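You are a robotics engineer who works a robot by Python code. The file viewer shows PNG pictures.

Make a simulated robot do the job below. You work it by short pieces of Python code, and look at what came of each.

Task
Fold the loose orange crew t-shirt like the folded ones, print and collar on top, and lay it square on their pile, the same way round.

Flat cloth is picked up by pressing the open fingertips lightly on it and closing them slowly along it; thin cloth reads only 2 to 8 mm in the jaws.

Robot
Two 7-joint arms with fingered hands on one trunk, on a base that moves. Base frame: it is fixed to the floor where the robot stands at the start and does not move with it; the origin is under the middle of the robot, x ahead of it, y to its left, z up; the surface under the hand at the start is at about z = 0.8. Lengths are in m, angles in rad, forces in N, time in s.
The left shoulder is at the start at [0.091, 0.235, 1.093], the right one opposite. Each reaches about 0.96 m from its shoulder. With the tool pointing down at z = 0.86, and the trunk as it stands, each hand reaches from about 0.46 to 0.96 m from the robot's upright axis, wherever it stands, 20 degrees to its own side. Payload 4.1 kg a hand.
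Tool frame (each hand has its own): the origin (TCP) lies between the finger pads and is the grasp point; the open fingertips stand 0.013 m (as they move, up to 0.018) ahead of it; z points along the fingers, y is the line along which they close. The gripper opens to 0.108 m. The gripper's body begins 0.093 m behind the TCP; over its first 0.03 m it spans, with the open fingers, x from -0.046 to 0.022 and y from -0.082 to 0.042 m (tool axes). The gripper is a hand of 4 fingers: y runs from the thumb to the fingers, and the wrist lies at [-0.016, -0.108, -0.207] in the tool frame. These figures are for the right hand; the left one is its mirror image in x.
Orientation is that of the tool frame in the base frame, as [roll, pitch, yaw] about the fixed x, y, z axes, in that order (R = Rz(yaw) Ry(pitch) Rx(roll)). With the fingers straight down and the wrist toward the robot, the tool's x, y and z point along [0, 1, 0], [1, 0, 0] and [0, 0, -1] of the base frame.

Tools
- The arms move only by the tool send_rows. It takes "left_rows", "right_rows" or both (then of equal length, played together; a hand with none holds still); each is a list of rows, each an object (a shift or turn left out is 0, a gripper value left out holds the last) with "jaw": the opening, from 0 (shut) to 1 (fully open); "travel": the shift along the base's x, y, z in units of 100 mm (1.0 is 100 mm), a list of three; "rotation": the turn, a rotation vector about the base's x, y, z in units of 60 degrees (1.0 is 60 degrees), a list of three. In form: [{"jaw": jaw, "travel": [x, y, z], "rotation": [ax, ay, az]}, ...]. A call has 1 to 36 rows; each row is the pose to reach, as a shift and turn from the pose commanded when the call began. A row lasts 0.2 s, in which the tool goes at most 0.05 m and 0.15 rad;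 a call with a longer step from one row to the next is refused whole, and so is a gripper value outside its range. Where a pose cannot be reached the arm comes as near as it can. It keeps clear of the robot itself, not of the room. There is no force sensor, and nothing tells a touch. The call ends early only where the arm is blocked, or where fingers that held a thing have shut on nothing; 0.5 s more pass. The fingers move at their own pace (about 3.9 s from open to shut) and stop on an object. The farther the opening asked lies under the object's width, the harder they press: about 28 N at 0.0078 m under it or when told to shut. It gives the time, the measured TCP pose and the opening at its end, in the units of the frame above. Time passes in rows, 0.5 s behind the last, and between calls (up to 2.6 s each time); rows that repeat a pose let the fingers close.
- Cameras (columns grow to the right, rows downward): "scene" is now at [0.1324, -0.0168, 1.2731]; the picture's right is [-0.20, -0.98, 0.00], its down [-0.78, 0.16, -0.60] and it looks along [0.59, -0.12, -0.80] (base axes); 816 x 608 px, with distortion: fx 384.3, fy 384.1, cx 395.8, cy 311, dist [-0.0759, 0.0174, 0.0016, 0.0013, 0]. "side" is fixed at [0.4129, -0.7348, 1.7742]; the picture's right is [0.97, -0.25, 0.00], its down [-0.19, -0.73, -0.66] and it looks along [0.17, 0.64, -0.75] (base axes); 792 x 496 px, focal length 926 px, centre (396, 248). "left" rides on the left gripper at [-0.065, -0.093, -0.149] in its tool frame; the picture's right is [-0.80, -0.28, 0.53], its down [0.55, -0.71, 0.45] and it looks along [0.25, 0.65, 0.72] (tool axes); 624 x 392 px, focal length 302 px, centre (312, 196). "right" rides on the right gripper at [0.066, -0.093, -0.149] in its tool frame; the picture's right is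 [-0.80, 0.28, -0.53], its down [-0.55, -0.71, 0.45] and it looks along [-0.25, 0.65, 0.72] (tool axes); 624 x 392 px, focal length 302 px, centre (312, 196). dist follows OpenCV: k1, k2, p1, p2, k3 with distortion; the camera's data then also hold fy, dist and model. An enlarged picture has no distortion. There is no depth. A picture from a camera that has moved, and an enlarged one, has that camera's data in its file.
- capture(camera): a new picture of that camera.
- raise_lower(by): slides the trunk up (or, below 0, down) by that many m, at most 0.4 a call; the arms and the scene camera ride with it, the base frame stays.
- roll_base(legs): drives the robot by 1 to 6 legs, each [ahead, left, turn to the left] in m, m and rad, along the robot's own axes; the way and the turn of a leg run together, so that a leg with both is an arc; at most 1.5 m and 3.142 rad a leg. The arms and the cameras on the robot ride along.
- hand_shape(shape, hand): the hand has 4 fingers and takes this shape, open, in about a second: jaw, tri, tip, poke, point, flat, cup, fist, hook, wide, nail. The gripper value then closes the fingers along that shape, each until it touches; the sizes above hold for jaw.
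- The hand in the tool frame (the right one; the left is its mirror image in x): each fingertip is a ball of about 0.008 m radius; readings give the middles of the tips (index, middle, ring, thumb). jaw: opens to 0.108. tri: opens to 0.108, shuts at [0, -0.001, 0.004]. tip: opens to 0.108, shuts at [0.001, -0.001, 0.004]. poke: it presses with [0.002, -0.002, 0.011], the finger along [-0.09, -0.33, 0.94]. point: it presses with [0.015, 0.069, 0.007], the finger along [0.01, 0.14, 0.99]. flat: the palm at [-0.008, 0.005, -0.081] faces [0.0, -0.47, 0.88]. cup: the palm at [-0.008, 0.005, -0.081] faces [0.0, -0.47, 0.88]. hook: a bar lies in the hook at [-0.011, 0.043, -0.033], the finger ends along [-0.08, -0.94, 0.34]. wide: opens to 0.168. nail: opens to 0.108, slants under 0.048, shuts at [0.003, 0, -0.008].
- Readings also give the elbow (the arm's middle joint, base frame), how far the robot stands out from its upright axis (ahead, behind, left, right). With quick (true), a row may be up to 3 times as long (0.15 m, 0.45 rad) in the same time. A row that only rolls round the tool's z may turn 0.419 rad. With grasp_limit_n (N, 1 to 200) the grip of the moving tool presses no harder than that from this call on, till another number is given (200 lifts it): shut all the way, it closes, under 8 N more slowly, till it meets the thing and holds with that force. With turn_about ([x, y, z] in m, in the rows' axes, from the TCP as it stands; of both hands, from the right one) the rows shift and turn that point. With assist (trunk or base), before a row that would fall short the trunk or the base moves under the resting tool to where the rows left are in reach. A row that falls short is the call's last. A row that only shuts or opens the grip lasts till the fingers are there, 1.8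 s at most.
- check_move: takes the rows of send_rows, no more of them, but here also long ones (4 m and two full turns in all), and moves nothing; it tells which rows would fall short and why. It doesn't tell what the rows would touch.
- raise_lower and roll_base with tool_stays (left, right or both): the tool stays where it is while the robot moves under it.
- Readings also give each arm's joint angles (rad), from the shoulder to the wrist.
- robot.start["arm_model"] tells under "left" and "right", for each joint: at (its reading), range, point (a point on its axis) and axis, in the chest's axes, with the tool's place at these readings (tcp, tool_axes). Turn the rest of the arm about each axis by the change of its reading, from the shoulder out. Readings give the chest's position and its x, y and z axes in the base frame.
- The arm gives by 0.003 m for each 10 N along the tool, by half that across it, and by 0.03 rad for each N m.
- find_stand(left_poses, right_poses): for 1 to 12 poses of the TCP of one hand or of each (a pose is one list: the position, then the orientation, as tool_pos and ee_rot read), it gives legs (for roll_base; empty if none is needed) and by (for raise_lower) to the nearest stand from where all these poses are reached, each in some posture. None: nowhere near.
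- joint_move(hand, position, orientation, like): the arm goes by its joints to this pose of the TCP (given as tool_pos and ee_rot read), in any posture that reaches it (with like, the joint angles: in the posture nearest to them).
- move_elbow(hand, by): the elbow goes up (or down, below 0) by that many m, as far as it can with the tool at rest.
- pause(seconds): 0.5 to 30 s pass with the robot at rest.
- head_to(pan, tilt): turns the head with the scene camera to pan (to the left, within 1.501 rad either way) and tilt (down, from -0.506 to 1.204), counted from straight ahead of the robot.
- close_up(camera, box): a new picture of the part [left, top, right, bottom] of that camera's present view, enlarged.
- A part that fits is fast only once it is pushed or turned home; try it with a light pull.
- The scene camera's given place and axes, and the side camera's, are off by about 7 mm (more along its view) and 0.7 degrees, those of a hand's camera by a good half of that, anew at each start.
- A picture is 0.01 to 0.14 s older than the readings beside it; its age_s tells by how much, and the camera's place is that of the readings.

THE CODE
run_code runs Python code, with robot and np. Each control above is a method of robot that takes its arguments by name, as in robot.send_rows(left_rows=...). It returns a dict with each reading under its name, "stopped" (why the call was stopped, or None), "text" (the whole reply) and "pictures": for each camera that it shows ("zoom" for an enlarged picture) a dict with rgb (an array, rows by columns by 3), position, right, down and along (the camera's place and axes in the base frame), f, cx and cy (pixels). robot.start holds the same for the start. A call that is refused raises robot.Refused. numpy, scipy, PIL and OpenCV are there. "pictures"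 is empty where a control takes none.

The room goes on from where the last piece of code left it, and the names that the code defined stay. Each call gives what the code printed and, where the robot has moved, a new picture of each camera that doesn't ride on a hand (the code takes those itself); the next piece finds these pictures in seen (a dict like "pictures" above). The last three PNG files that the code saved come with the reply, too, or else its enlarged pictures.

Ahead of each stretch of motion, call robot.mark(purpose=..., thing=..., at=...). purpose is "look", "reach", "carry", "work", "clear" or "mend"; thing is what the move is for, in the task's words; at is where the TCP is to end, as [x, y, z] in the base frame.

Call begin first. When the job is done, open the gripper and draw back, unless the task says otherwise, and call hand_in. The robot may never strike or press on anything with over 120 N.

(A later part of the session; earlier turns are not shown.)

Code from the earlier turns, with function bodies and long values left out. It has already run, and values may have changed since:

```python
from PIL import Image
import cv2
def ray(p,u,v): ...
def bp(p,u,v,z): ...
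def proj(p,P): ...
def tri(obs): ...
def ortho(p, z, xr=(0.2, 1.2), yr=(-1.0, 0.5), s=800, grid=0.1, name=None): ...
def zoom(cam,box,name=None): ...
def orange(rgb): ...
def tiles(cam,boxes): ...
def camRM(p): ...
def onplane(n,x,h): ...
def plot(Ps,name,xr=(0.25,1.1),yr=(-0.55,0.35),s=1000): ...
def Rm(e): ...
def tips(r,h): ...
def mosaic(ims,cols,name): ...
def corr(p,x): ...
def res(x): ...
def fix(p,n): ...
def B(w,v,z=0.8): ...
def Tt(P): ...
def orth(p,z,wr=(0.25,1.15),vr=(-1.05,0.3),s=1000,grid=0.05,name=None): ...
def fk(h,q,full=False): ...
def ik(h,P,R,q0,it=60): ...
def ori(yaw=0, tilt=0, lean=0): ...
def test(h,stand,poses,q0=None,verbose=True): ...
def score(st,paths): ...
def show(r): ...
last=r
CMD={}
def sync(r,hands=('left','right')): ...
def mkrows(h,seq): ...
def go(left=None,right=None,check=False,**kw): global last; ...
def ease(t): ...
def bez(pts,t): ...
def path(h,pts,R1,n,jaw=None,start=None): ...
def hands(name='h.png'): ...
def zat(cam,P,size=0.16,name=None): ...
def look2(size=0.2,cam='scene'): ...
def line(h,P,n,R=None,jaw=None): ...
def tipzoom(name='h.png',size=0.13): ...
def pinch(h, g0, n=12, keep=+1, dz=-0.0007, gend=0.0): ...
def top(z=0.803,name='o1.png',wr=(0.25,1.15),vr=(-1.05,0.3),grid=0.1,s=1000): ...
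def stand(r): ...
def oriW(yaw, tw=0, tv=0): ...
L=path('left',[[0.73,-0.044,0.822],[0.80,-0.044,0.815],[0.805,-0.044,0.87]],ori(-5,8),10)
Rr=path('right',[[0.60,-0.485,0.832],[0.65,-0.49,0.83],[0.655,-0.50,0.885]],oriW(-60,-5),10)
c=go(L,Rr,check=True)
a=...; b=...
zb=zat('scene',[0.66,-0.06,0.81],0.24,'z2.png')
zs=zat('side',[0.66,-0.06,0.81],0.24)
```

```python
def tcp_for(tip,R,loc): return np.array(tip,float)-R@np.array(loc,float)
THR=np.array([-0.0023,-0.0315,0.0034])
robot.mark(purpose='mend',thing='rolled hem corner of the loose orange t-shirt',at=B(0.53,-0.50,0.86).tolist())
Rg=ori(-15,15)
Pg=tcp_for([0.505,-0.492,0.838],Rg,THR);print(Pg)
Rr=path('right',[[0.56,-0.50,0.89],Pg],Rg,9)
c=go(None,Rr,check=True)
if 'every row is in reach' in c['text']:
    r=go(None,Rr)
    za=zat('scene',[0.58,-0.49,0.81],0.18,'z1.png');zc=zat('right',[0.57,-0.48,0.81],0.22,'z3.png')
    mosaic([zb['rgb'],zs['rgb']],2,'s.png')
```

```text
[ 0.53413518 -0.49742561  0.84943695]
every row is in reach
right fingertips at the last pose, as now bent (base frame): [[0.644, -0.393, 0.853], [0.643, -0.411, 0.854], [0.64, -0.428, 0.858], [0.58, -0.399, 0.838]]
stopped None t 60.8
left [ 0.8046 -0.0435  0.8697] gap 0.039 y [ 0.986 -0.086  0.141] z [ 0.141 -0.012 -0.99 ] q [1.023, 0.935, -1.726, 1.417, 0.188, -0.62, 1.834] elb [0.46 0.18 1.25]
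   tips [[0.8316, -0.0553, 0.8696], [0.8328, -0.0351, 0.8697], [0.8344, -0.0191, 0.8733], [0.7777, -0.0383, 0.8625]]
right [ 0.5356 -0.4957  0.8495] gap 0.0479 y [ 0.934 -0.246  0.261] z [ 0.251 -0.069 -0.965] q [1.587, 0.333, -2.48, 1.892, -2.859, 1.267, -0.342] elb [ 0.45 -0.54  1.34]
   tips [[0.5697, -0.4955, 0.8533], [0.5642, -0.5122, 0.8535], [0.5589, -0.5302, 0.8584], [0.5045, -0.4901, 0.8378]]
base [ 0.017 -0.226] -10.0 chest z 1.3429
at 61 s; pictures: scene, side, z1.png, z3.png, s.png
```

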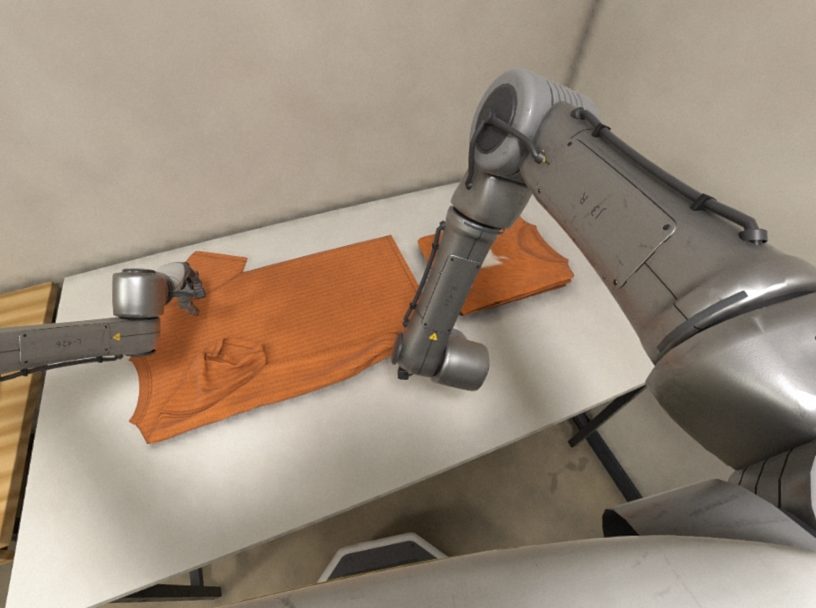

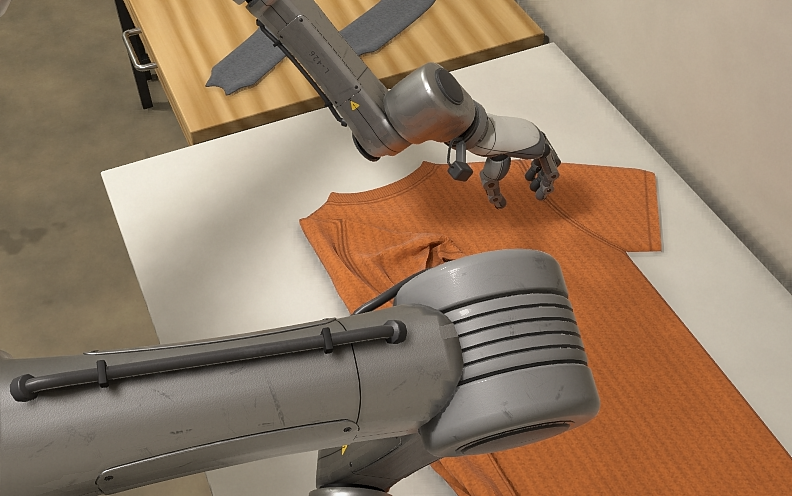

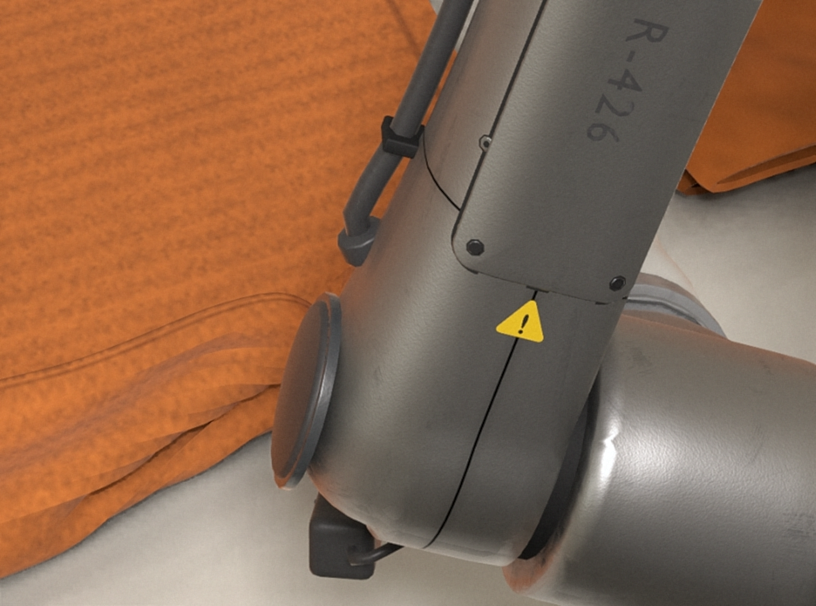

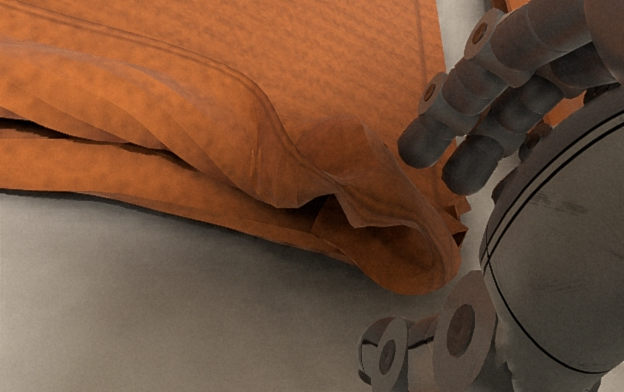

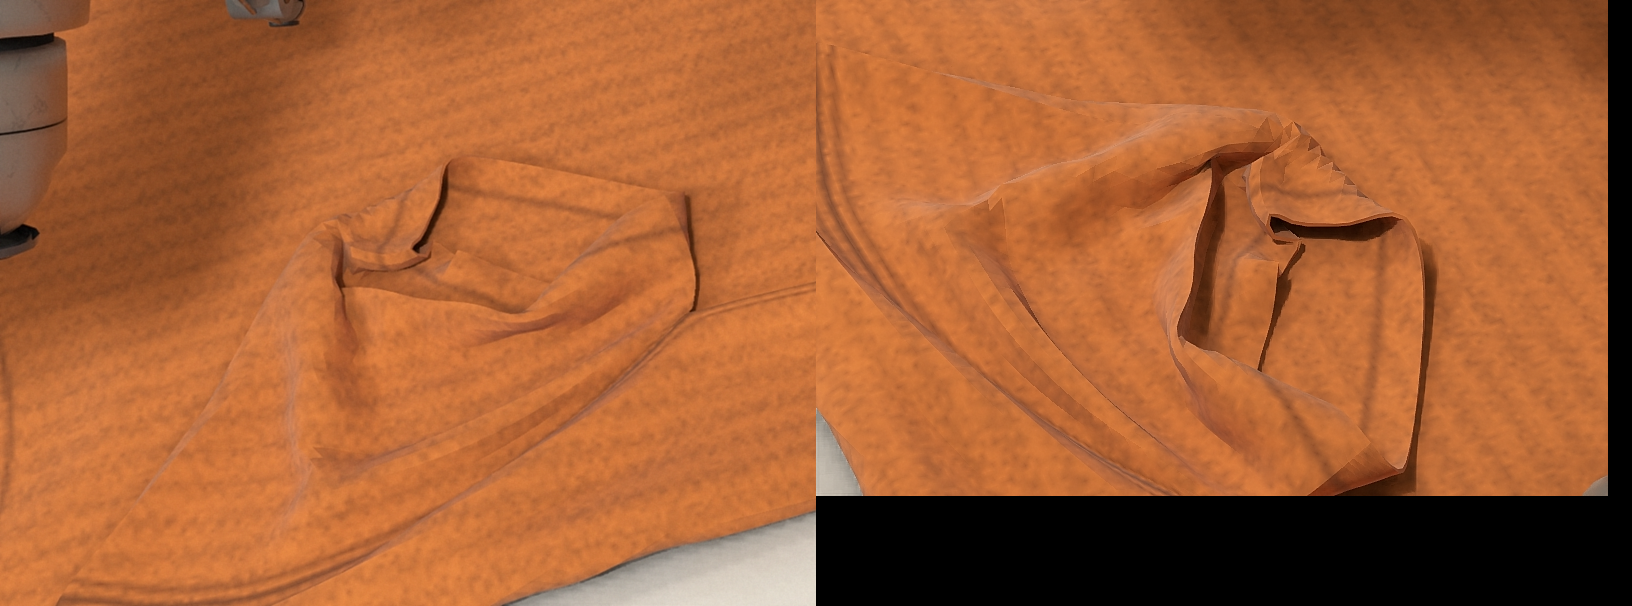

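```python
for nm,a,b in [('notch',(400,345),(333,195)),('pt',(435,352),(357,226)),('seam bend',(290,297),(235,72)),('seam low',(378,371),(295,208)),('seam mid',(495,325),(415,222)),('seam end',(538,345),(450,268)),('flap tip',(495,371),(408,294)),('flap start',(440,368),(355,264)),('hump top',(410,251),(340,115)),('hem kink',(550,228),(463,197))]:
    Xp,e=tri([(za,*a),(zc,*b)]);print(nm,np.round(Tt(Xp),4),e)
for nm,a,b in [('cuff corner',(688,195),(1408-816,470)),('bend',(452,160),(1408-816,218)),('tip',(415,249),(1272-816,217)),('ridge',(525,313),(1180-816,342)),('top',(330,222),(1280-816,118))]:
    Xp,e=tri([(zb,*a),(zs,*b)]);print(nm,np.round(Tt(Xp),4),e)
im=zc['rgb'];im=np.clip((im/255.)**0.6*255,0,255).astype(np.uint8)
z4=zat('right',[0.555,-0.505,0.812],0.11);Image.fromarray(cv2.resize(np.clip((z4['rgb']/255.)**0.65*290,0,255).astype(np.uint8),None,fx=1.6,fy=1.6,interpolation=cv2.INTER_CUBIC)).save('z3.png')
```

```text
notch [ 0.5464 -0.471   0.84  ] [array([-0.2, -0. ]), array([0.2, 0.3])]
pt [ 0.5429 -0.4832  0.8342] [array([-1.5, -0.7]), array([0.9, 1.9])]
seam bend [ 0.5791 -0.438   0.8411] [array([-7.4,  2.8]), array([9.3, 3. ])]
seam low [ 0.5412 -0.461   0.8355] [array([1.2, 0.3]), array([-1. , -1.1])]
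seam mid [ 0.5482 -0.5063  0.8355] [array([-9.4, -5.8]), array([ 5.3, 11.6])]
seam end [ 0.5352 -0.5186  0.8348] [array([-7.5, -7. ]), array([ 3.1, 11.8])]
flap tip [ 0.527  -0.5013  0.8331] [array([1.4, 1.6]), array([-0.4, -2.4])]
flap start [ 0.537  -0.4855  0.8277] [array([4.6, 3.7]), array([-2.1, -6.8])]
hump top [ 0.5951 -0.488   0.8261] [array([-20.4,  -0.6]), array([16.5, 12.8])]
hem kink [ 0.5957 -0.5539  0.8105] [array([-7.9, -4.7]), array([3.6, 7.6])]
cuff corner [ 0.6712 -0.1626  0.8133] [array([-3.5, -3.8]), array([-3.2,  5.8])]
bend [ 0.7146 -0.0805  0.8192] [array([-1.5, -1.6]), array([-1.1,  2.2])]
tip [ 0.6772 -0.0634  0.82  ] [array([-1.1, -1.1]), array([-0.8,  1.5])]
ridge [ 0.6285 -0.101   0.8276] [array([ 0., -0.]), array([ 0. , -0.2])]
top [ 0.692  -0.038   0.8321] [array([-1.5, -1.5]), array([-1. ,  2.1])]
at 61 s; pictures: z3.png
```

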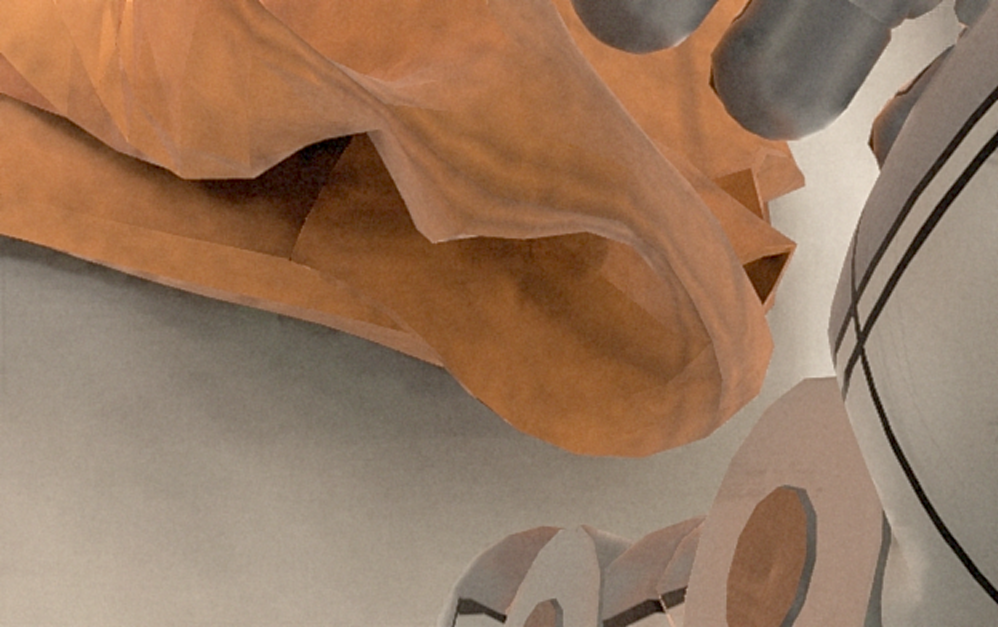

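```python
def tippath(h,pts,R1,n,loc,jaw=None,start=None):
    P0,Ra=start if start else CMD[h]
    seq=path(h,pts,R1,n,jaw,start=(P0+Ra@loc,Ra))
    return [(P-R@loc,R,j) for P,R,j in seq]
Rg=ori(-25,14)
S1=tippath('right',[[0.522,-0.498,0.834],[0.528,-0.499,0.824],[0.548,-0.500,0.824]],Rg,5,THR)
S2=tippath('right',[[0.585,-0.512,0.824],[0.61,-0.53,0.826]],ori(-25,18),7,THR,start=S1[-1][:2])
S3=tippath('right',[[0.655,-0.55,0.826],[0.675,-0.555,0.85]],ori(-25,18),7,THR,start=S2[-1][:2])
go(None,S1+S2+S3,check=True)
for P,R,j in (S1[-1],S2[-1],S3[2],S3[-1]): print(np.round(P+np.array(last['right_fingertips'])@R.T,3).tolist())
st=stand(last)
for q0 in (np.array(last['right_joint angles']),np.array([0.7,1.1,-1,1.9,-2.5,1,-2.0])):
    test('right',st,[(P,R) for P,R,j in (S1[-1],S2[-1],S3[-1])],q0=q0)
```

```text
every row is in reach
right fingertips at the last pose, as now bent (base frame): [[0.822, -0.436, 0.868], [0.817, -0.454, 0.869], [0.811, -0.471, 0.873], [0.758, -0.431, 0.85]]
[[0.61, -0.516, 0.838], [0.601, -0.532, 0.838], [0.593, -0.549, 0.843], [0.546, -0.499, 0.824]]
[[0.671, -0.546, 0.844], [0.662, -0.561, 0.845], [0.654, -0.578, 0.849], [0.608, -0.529, 0.826]]
[[0.699, -0.558, 0.847], [0.69, -0.574, 0.847], [0.682, -0.59, 0.852], [0.637, -0.541, 0.829]]
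[[0.736, -0.571, 0.868], [0.727, -0.586, 0.869], [0.719, -0.603, 0.873], [0.673, -0.554, 0.85]]
right [ 0.576 -0.51   0.835] err 0.000 marg 0.09 [ 1.41  0.53 -2.18  1.7  -2.77  1.21 -0.68] elbow [ 0.42 -0.62  1.31]
right [ 0.637 -0.54   0.839] err 0.000 marg 0.06 [ 1.41  0.53 -2.18  1.53 -2.8   1.11 -0.72] elbow [ 0.42 -0.62  1.31]
right [ 0.702 -0.565  0.863] err 0.000 marg 0.12 [ 1.4   0.57 -2.08  1.35 -2.74  0.94 -0.91] elbow [ 0.41 -0.63  1.31]
right [ 0.576 -0.51   0.835] err 0.000 marg 0.06 [ 1.37  0.57 -2.11  1.71 -2.8   1.23 -0.74] elbow [ 0.41 -0.63  1.3 ]
right [ 0.637 -0.54   0.839] err 0.000 marg 0.06 [ 1.41  0.53 -2.18  1.53 -2.8   1.11 -0.72] elbow [ 0.42 -0.62  1.31]
right [ 0.702 -0.565  0.863] err 0.000 marg 0.12 [ 1.4   0.57 -2.08  1.35 -2.74  0.94 -0.91] elbow [ 0.41 -0.63  1.31]
at 61 s; pictures: scene, side
```

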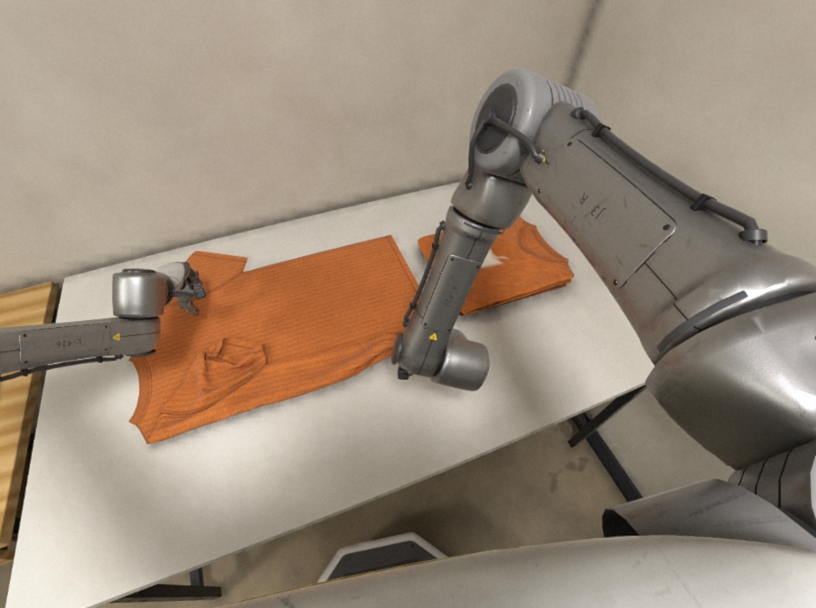

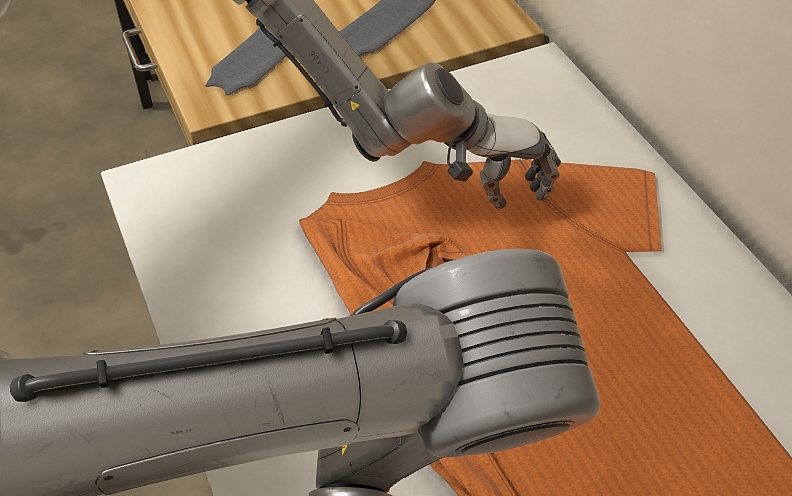

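```python
robot.mark(purpose='mend',thing='rolled hem corner of the loose orange t-shirt (stroke it out)',at=B(0.63,-0.535,0.84).tolist())
S1=tippath('right',[[0.533,-0.499,0.85],[0.527,-0.499,0.822],[0.541,-0.500,0.824]],Rg,6,THR)
S2=tippath('right',[[0.575,-0.508,0.824],[0.60,-0.526,0.825]],ori(-25,18),7,THR,start=S1[-1][:2])
print(np.round([P+R@THR for P,R,j in S1],3).tolist())
r=go(None,S1+S2)
def bright(z,name,k=1.6): Image.fromarray(cv2.resize(np.clip((z['rgb']/255.)**0.75*280,0,255).astype(np.uint8),None,fx=k,fy=k,interpolation=cv2.INTER_CUBIC)).save(name)
zc=zat('right',[0.60,-0.51,0.815],0.22);bright(zc,'z3.png');za=zat('scene',[0.58,-0.49,0.81],0.25,'z1.png')
```

```text
[[0.51, -0.493, 0.84], [0.517, -0.495, 0.841], [0.525, -0.497, 0.838], [0.531, -0.499, 0.831], [0.536, -0.5, 0.825], [0.541, -0.5, 0.824]]
stopped None t 64.5
left [ 0.8046 -0.044   0.8699] gap 0.039 y [ 0.986 -0.087  0.141] z [ 0.141 -0.012 -0.99 ] q [1.025, 0.939, -1.726, 1.421, 0.188, -0.62, 1.834] elb [0.46 0.18 1.25]
   tips [[0.8316, -0.0559, 0.8698], [0.8329, -0.0356, 0.8699], [0.8345, -0.0197, 0.8735], [0.7777, -0.0388, 0.8627]]
right [ 0.6276 -0.5358  0.8379] gap 0.0479 y [ 0.862 -0.405  0.306] z [ 0.274 -0.135 -0.952] q [1.506, 0.422, -2.346, 1.567, -2.735, 1.115, -0.546] elb [ 0.44 -0.58  1.32]
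   tips [[0.661, -0.5417, 0.8432], [0.6525, -0.5572, 0.8434], [0.6439, -0.5738, 0.8483], [0.5986, -0.525, 0.8248]]
base [ 0.017 -0.226] -10.0 chest z 1.3419
at 65 s; pictures: scene, side, z3.png, z1.png
```

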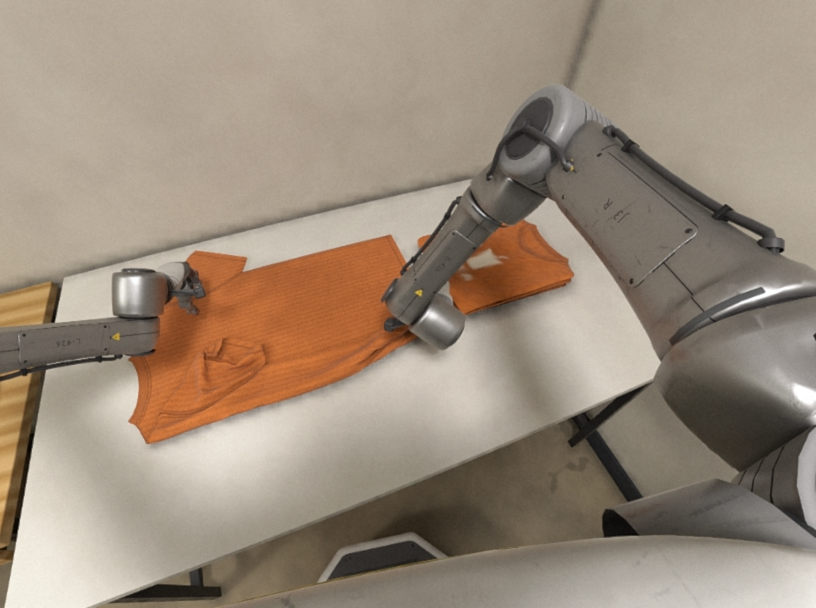

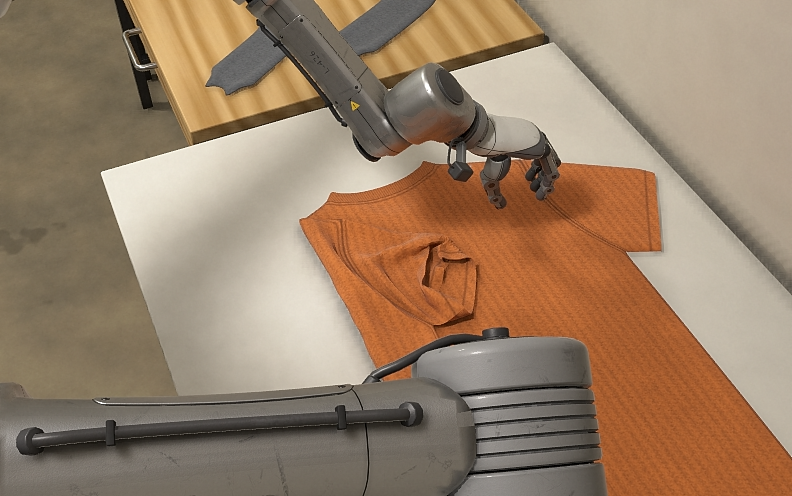

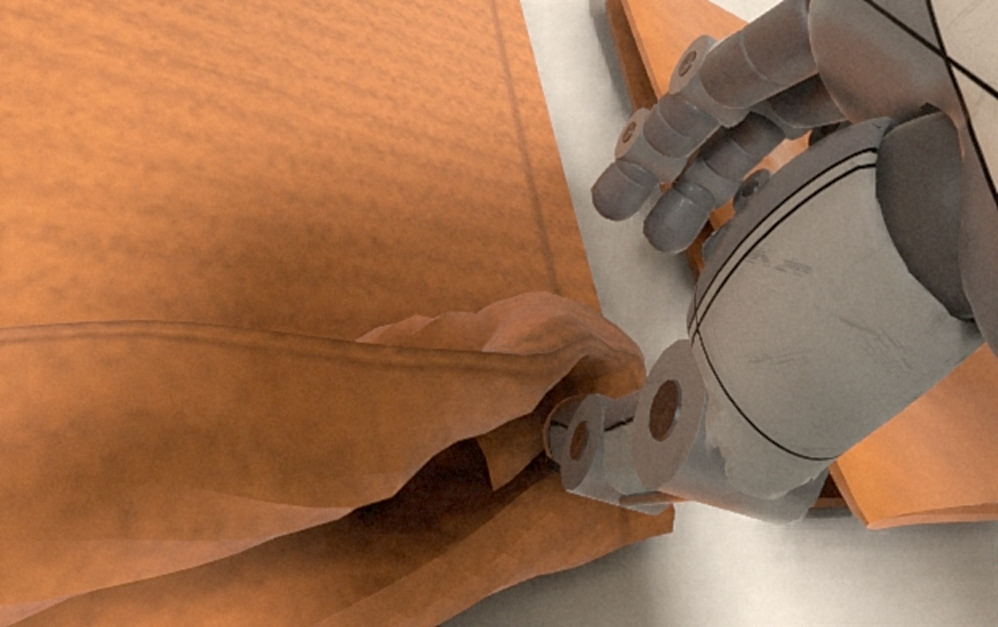

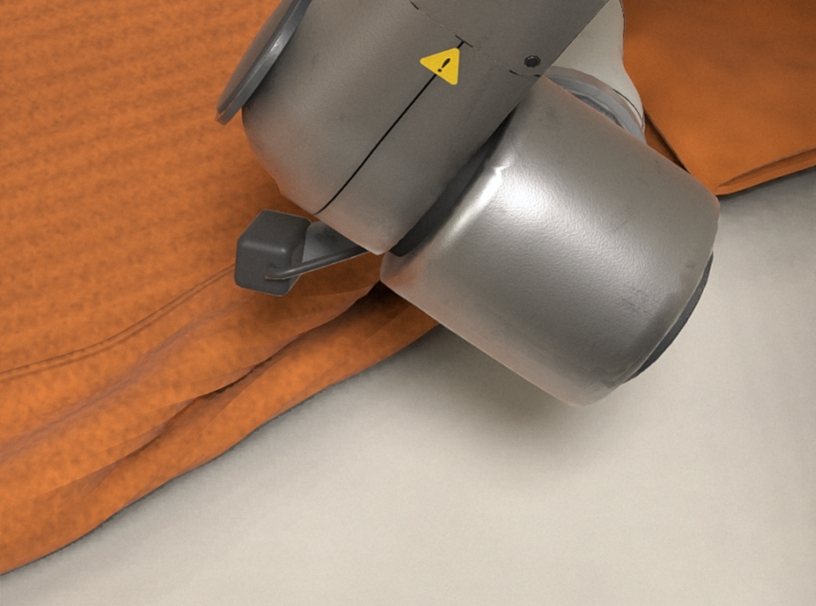

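```python
S3=tippath('right',[[0.645,-0.542,0.825]],ori(-20,20),6,THR)
r=go(None,S3)
zc=zat('right',[0.63,-0.52,0.815],0.24);bright(zc,'z3.png');za=zat('scene',[0.58,-0.49,0.81],0.3,'z1.png')
```

```text
stopped None t 66.1
left [ 0.8048 -0.044   0.8697] gap 0.039 y [ 0.986 -0.087  0.141] z [ 0.141 -0.012 -0.99 ] q [1.025, 0.939, -1.726, 1.421, 0.188, -0.621, 1.834] elb [0.46 0.18 1.25]
   tips [[0.8318, -0.0559, 0.8696], [0.8331, -0.0356, 0.8697], [0.8347, -0.0197, 0.8733], [0.7779, -0.0388, 0.8625]]
right [ 0.6731 -0.55    0.8387] gap 0.0479 y [ 0.883 -0.323  0.342] z [ 0.322 -0.115 -0.94 ] q [1.491, 0.433, -2.36, 1.454, -2.841, 0.997, -0.567] elb [ 0.43 -0.58  1.32]
   tips [[0.7067, -0.5528, 0.8453], [0.6996, -0.569, 0.8453], [0.6924, -0.5862, 0.8501], [0.6438, -0.5419, 0.8244]]
base [ 0.017 -0.226] -10.0 chest z 1.3419
at 66 s; pictures: scene, side, z3.png, z1.png
```

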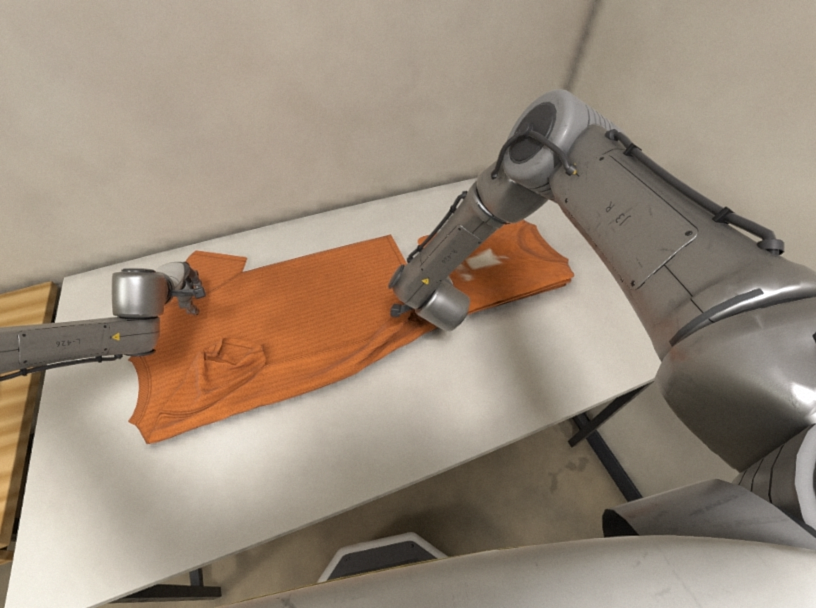

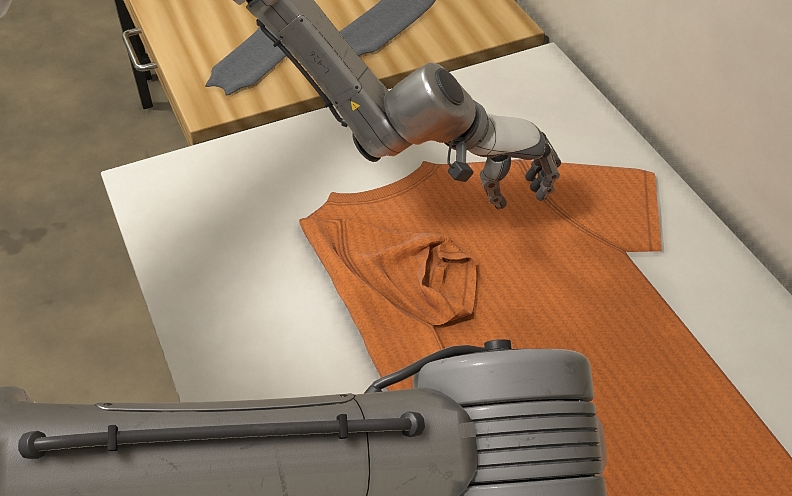

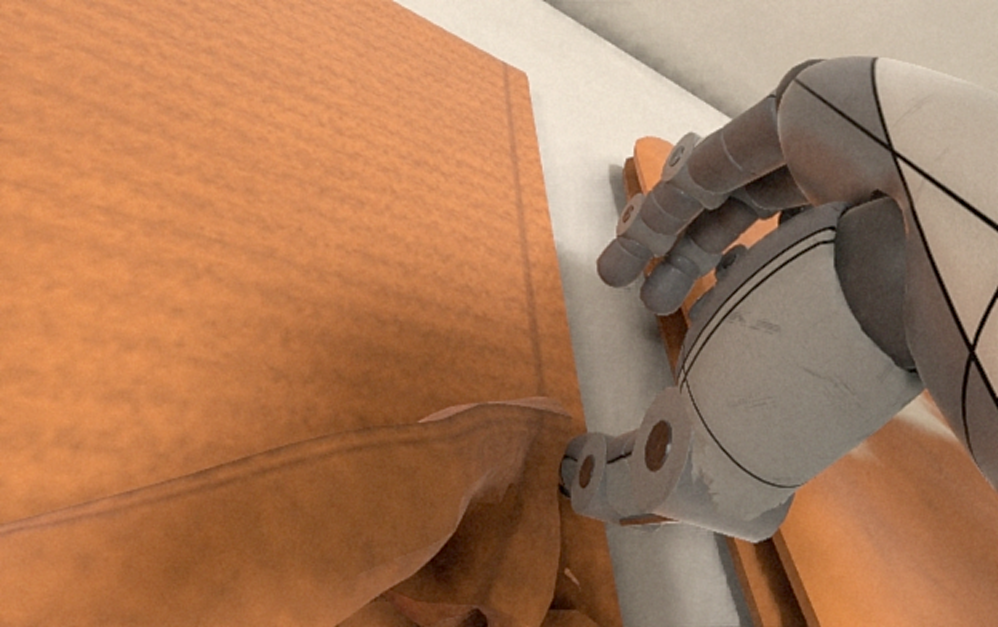

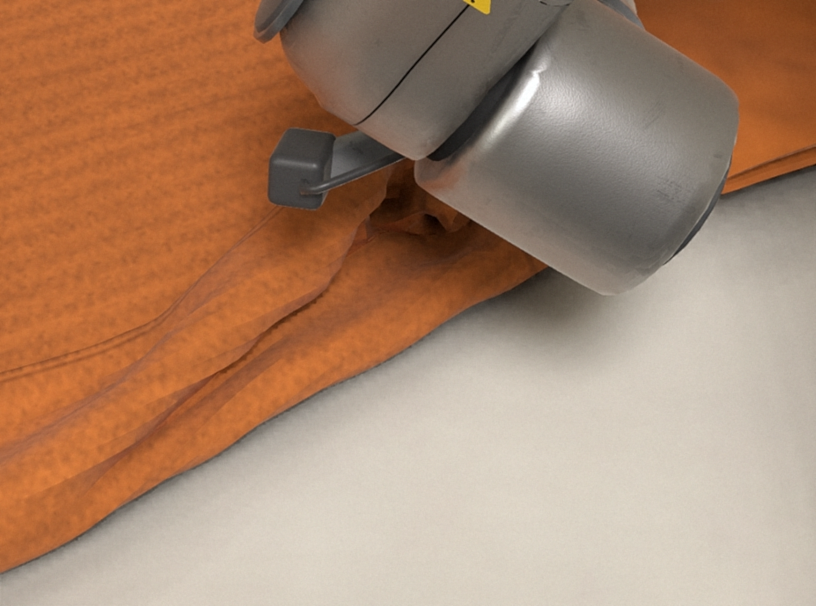

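```python
zc0=zc
robot.mark(purpose='mend',thing='hem corner of the loose orange t-shirt (take it by the edge)',at=B(0.655,-0.52,0.865).tolist())
Rg=ori(-20,0)
S=tippath('right',[[0.64,-0.548,0.855],[0.628,-0.512,0.862]],Rg,6,THR)
r=go(None,S)
zc=zat('right',[0.63,-0.51,0.815],0.26);bright(zc,'z3.png');za=zat('scene',[0.61,-0.49,0.81],0.3,'z1.png')
```

```text
stopped None t 67.9
left [ 0.8047 -0.0443  0.8699] gap 0.039 y [ 0.986 -0.087  0.141] z [ 0.141 -0.01  -0.99 ] q [1.023, 0.937, -1.726, 1.419, 0.187, -0.62, 1.834] elb [0.46 0.18 1.25]
   tips [[0.8316, -0.0562, 0.8698], [0.8329, -0.0359, 0.8699], [0.8345, -0.02, 0.8736], [0.7778, -0.0391, 0.8627]]
right [ 0.6589 -0.5207  0.8653] gap 0.0479 y [ 0.94  -0.34  -0.002] z [-0.003 -0.003 -1.   ] q [1.545, 0.571, -2.194, 1.386, -2.311, 0.67, -1.175] elb [ 0.42 -0.62  1.36]
   tips [[0.6928, -0.5235, 0.8603], [0.6858, -0.5397, 0.8608], [0.6803, -0.5575, 0.8657], [0.6266, -0.5117, 0.8623]]
base [ 0.017 -0.226] -10.0 chest z 1.3427
at 68 s; pictures: scene, side, z3.png, z1.png
```

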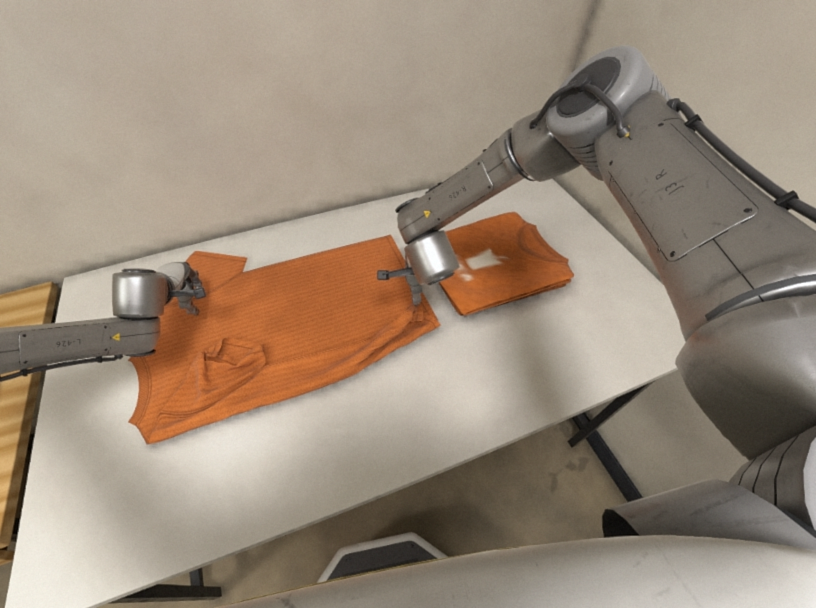

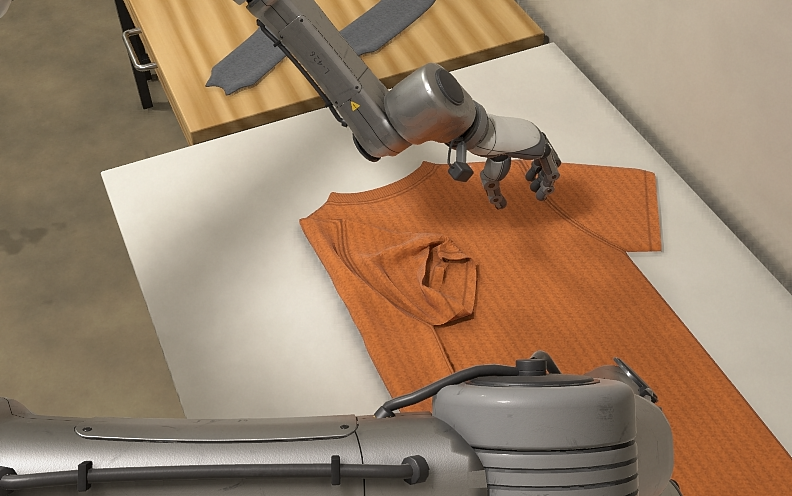

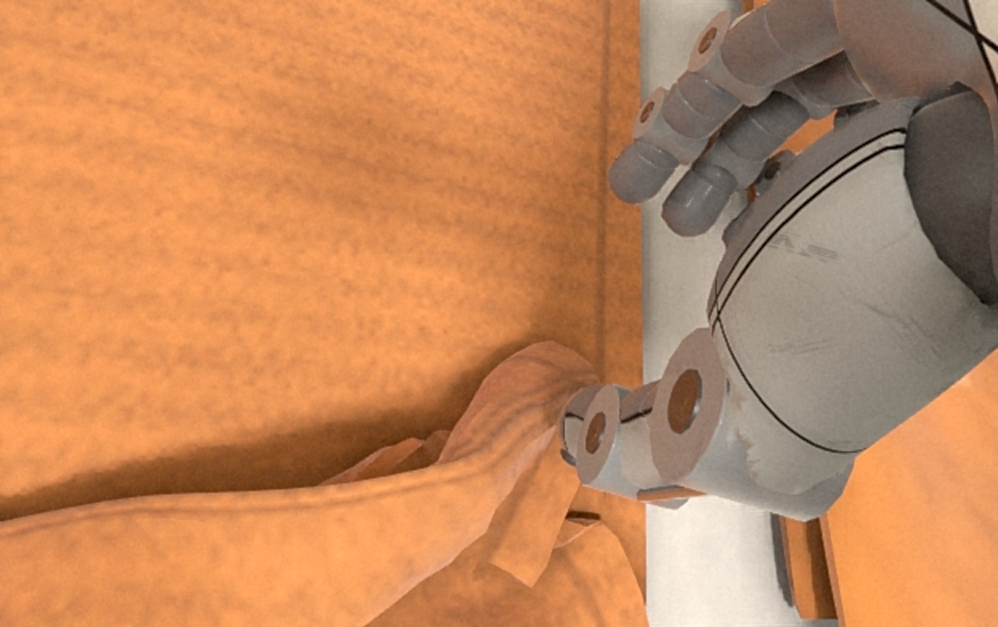

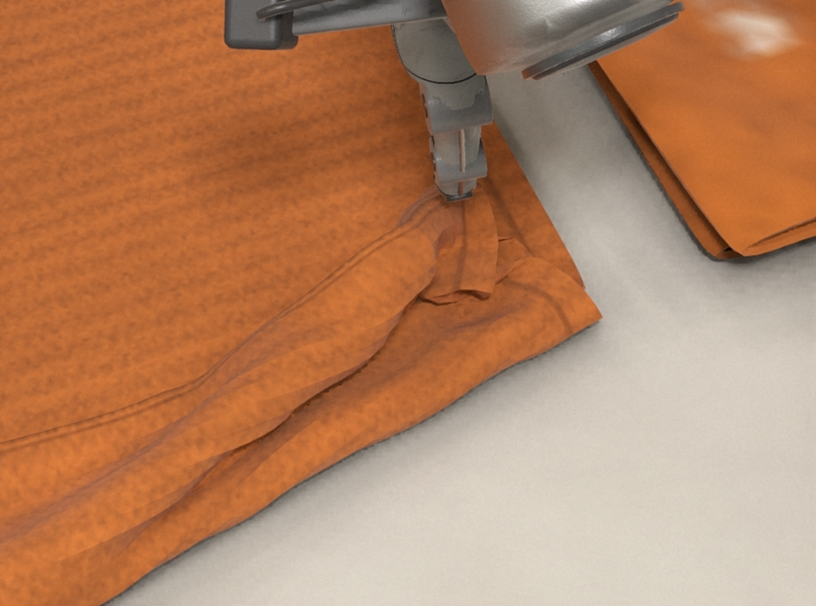

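```python
for nm,a,b in [('hem fold tip',(491,297),(531,586)),('hem fold L',(420,297),(490,562)),('bottom fold',(601,319),(655,700)),('seam',(400,231),(455,462)),('crease',(437,245),(500,510))]:
    Xp,e=tri([(za,*a),(zc,b[0]/1.6,b[1]/1.6)]);print(nm,np.round(Tt(Xp),4),e)
for z in (0.82,0.83,0.84,0.85):
    print(z,'corner',np.round(Tt(bp(zc,597/1.6,378/1.6,z)),3),'bulge',np.round(Tt(bp(zc,548/1.6,342/1.6,z)),3),'earlier corner',np.round(Tt(bp(zc0,570/1.6,412/1.6,z)),3),'scene seam',np.round(Tt(bp(za,440,198,z)),3),'hem',np.round(Tt(bp(za,490,200,z)),3))
print(np.round(Tt(bp(za,601,319,0.806)),3))
top(wr=(0.45,0.8),vr=(-0.65,0.2),s=1500,grid=0.05);za=zat('scene',[0.63,-0.51,0.83],0.12,'z1.png')
```

```text
hem fold tip [ 0.5974 -0.5178  0.82  ] [array([ 1.4, -1.1]), array([-1.9,  0.4])]
hem fold L [ 0.6005 -0.4939  0.8347] [array([ 14.6, -11.2]), array([-21.1,   4. ])]
bottom fold [ 0.5735 -0.5538  0.8188] [array([ 0.9, -0.9]), array([-1.2,  0.5])]
seam [ 0.619  -0.4862  0.8497] [array([-1. ,  0.7]), array([ 1.4, -0.1])]
crease [ 0.611  -0.4986  0.8451] [array([-0.4,  0.3]), array([ 0.5, -0.1])]
0.82 corner [ 0.648 -0.536  0.82 ] bulge [ 0.656 -0.52   0.82 ] earlier corner [ 0.662 -0.542  0.82 ] scene seam [ 0.649 -0.517  0.82 ] hem [ 0.641 -0.536  0.82 ]
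0.83 corner [ 0.646 -0.53   0.83 ] bulge [ 0.653 -0.515  0.83 ] earlier corner [ 0.655 -0.534  0.83 ] scene seam [ 0.642 -0.514  0.83 ] hem [ 0.634 -0.532  0.83 ]
0.84 corner [ 0.643 -0.524  0.84 ] bulge [ 0.65 -0.51  0.84] earlier corner [ 0.647 -0.526  0.84 ] scene seam [ 0.635 -0.51   0.84 ] hem [ 0.627 -0.528  0.84 ]
0.85 corner [ 0.64  -0.519  0.85 ] bulge [ 0.647 -0.505  0.85 ] earlier corner [ 0.639 -0.518  0.85 ] scene seam [ 0.628 -0.507  0.85 ] hem [ 0.621 -0.525  0.85 ]
[ 0.581 -0.558  0.806]
at 68 s; pictures: o1.png, z1.png
```

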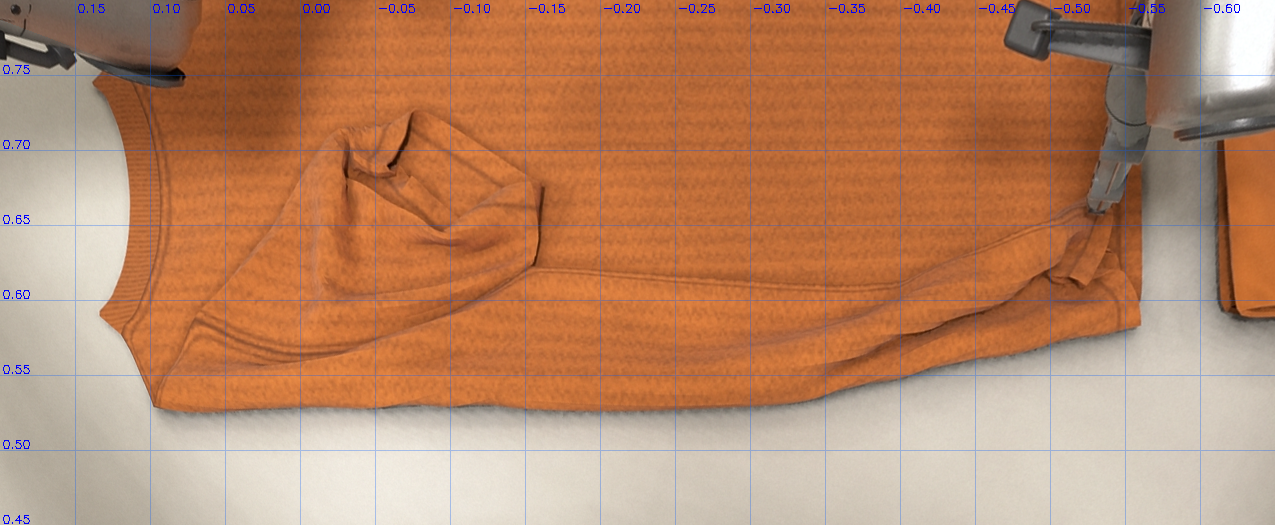

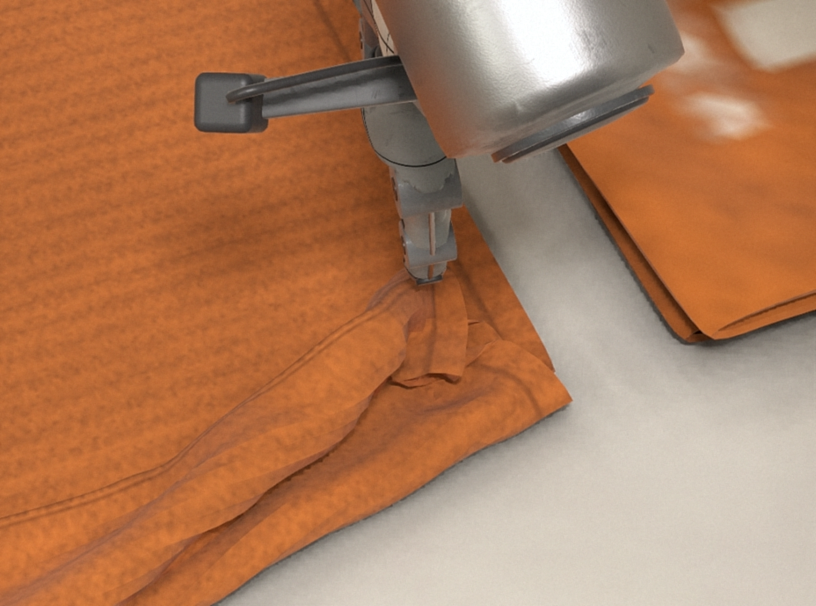

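```python
robot.mark(purpose='mend',thing='hem corner of the loose orange t-shirt (take it by the edge)',at=B(0.615,-0.508,0.84).tolist())
Rg=ori(-5,-8)
S=tippath('right',[[0.606,-0.508,0.86],[0.606,-0.508,0.837]],Rg,5,THR)
P,R,_=S[-1]
gs=[0.042,0.037,0.032,0.027,0.022,0.017,0.012,0,0,0];gp=0.048
for g in gs:
    gp=max(g,gp-0.0052,0.004);S.append((P-R[:,1]*(0.048-gp)/2,R,g/0.108))
Pn=S[-1][0];print(Pn)
up=path('right',[[0.60,-0.525,0.92],[0.57,-0.54,0.925]],ori(-5,-15),8,start=(Pn,R))
dn=path('right',[[0.535,-0.543,0.89]],ori(-5,-15),4,start=up[-1][:2])+path('right',[[0.58,-0.545,0.88],[0.625,-0.545,0.83]],ori(-5,-28),6,start=([0.535,-0.543,0.89],ori(-5,-15)))
c=go(None,S+up+dn,check=True)
if 'every row is in reach' in c['text']:
    r=go(None,S,grasp_limit_n=10)
    zc=zat('right',[0.61,-0.51,0.83],0.18);bright(zc,'z3.png');za=zat('scene',[0.61,-0.49,0.81],0.25,'z1.png')
```

```text
[ 0.61604359 -0.50656992  0.83904477]
every row is in reach
right fingertips at the last pose, as now bent (base frame): [[0.734, -0.419, 0.81], [0.736, -0.437, 0.811], [0.74, -0.455, 0.815], [0.679, -0.436, 0.843]]
stopped None t 71.3
left [ 0.8047 -0.0443  0.8699] gap 0.039 y [ 0.986 -0.087  0.141] z [ 0.141 -0.01  -0.99 ] q [1.018, 0.932, -1.724, 1.41, 0.183, -0.616, 1.838] elb [0.46 0.18 1.25]
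   tips [[0.8316, -0.0562, 0.8698], [0.8329, -0.0359, 0.8699], [0.8345, -0.02, 0.8736], [0.7778, -0.0391, 0.8627]]
right [ 0.6173 -0.5067  0.8383] gap 0.0 y [ 0.986 -0.088 -0.139] z [-0.138  0.014 -0.99 ] q [1.475, 0.625, -2.159, 1.382, -2.203, 0.492, -1.557] elb [ 0.41 -0.65  1.34]
   tips [[0.6194, -0.497, 0.8341], [0.6182, -0.5155, 0.8317], [0.6155, -0.5337, 0.8383], [0.6058, -0.5057, 0.8351]]
base [ 0.017 -0.226] -10.0 chest z 1.3456
at 72 s; pictures: scene, side, z3.png, z1.png
```

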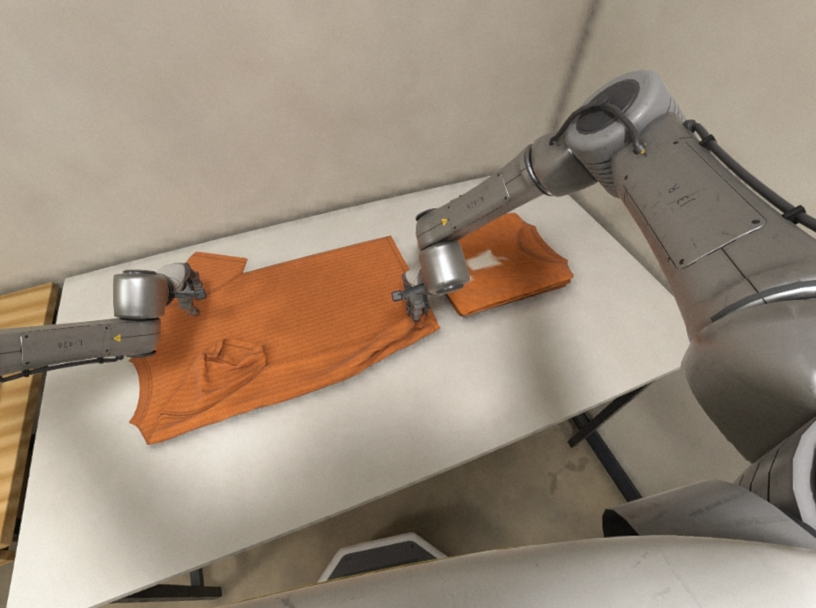

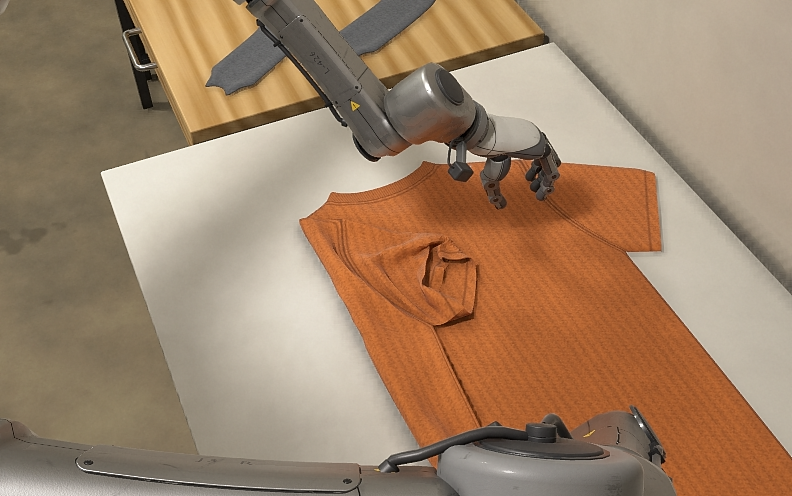

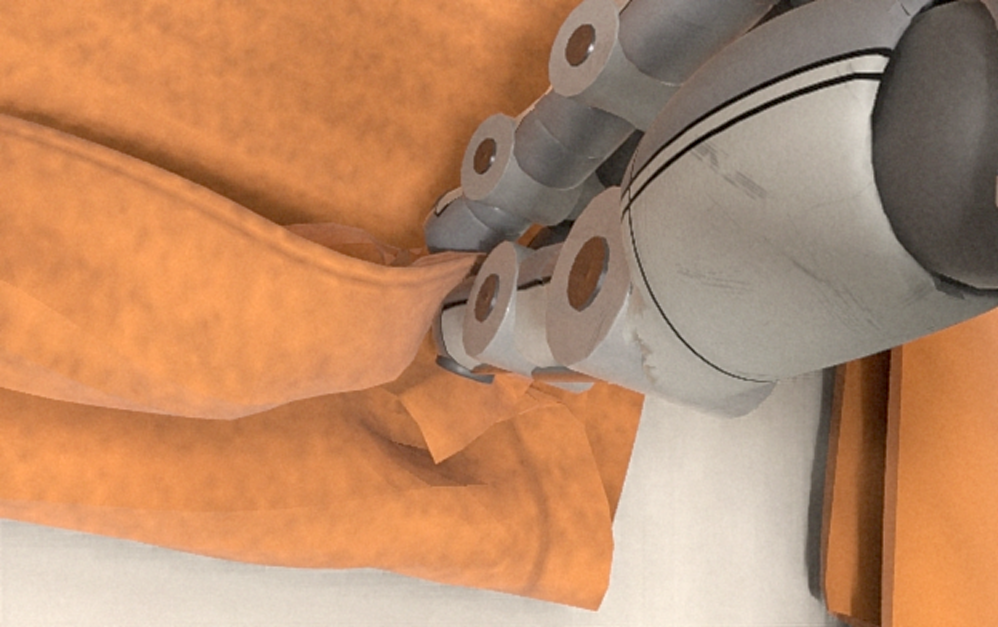

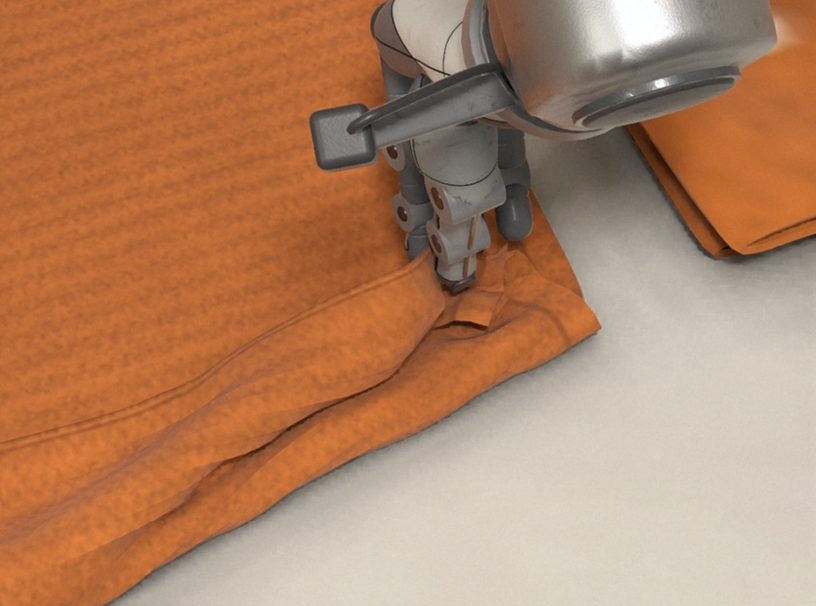

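```python
robot.mark(purpose='mend',thing='near side of the loose orange t-shirt (straighten the flap)',at=B(0.565,-0.54,0.925).tolist())
r=go(None,path('right',[[0.61,-0.52,0.92],[0.565,-0.54,0.925]],ori(-5,-15),8))
zc=zat('right',[0.57,-0.51,0.85],0.3);bright(zc,'z3.png');za=zat('scene',[0.58,-0.45,0.83],0.35,'z1.png');top(wr=(0.45,0.8),vr=(-0.65,0.2),s=1500,grid=0.05);
```

```text
stopped None t 73.9
left [ 0.8047 -0.0442  0.8699] gap 0.039 y [ 0.986 -0.087  0.141] z [ 0.141 -0.01  -0.99 ] q [1.023, 0.937, -1.726, 1.419, 0.188, -0.62, 1.834] elb [0.46 0.18 1.25]
   tips [[0.8317, -0.0561, 0.8698], [0.8329, -0.0358, 0.8699], [0.8345, -0.0199, 0.8736], [0.7778, -0.039, 0.8627]]
right [ 0.5659 -0.5406  0.9251] gap 0.0 y [ 0.962 -0.085 -0.261] z [-0.259  0.025 -0.965] q [1.607, 0.869, -2.155, 1.614, -1.887, 0.548, -1.895] elb [ 0.37 -0.71  1.41]
   tips [[0.5676, -0.532, 0.9206], [0.5656, -0.5505, 0.9184], [0.5631, -0.5685, 0.9257], [0.5545, -0.5387, 0.9233]]
base [ 0.017 -0.226] -10.0 chest z 1.3425
at 75 s; pictures: scene, side, z3.png, z1.png, o1.png
```

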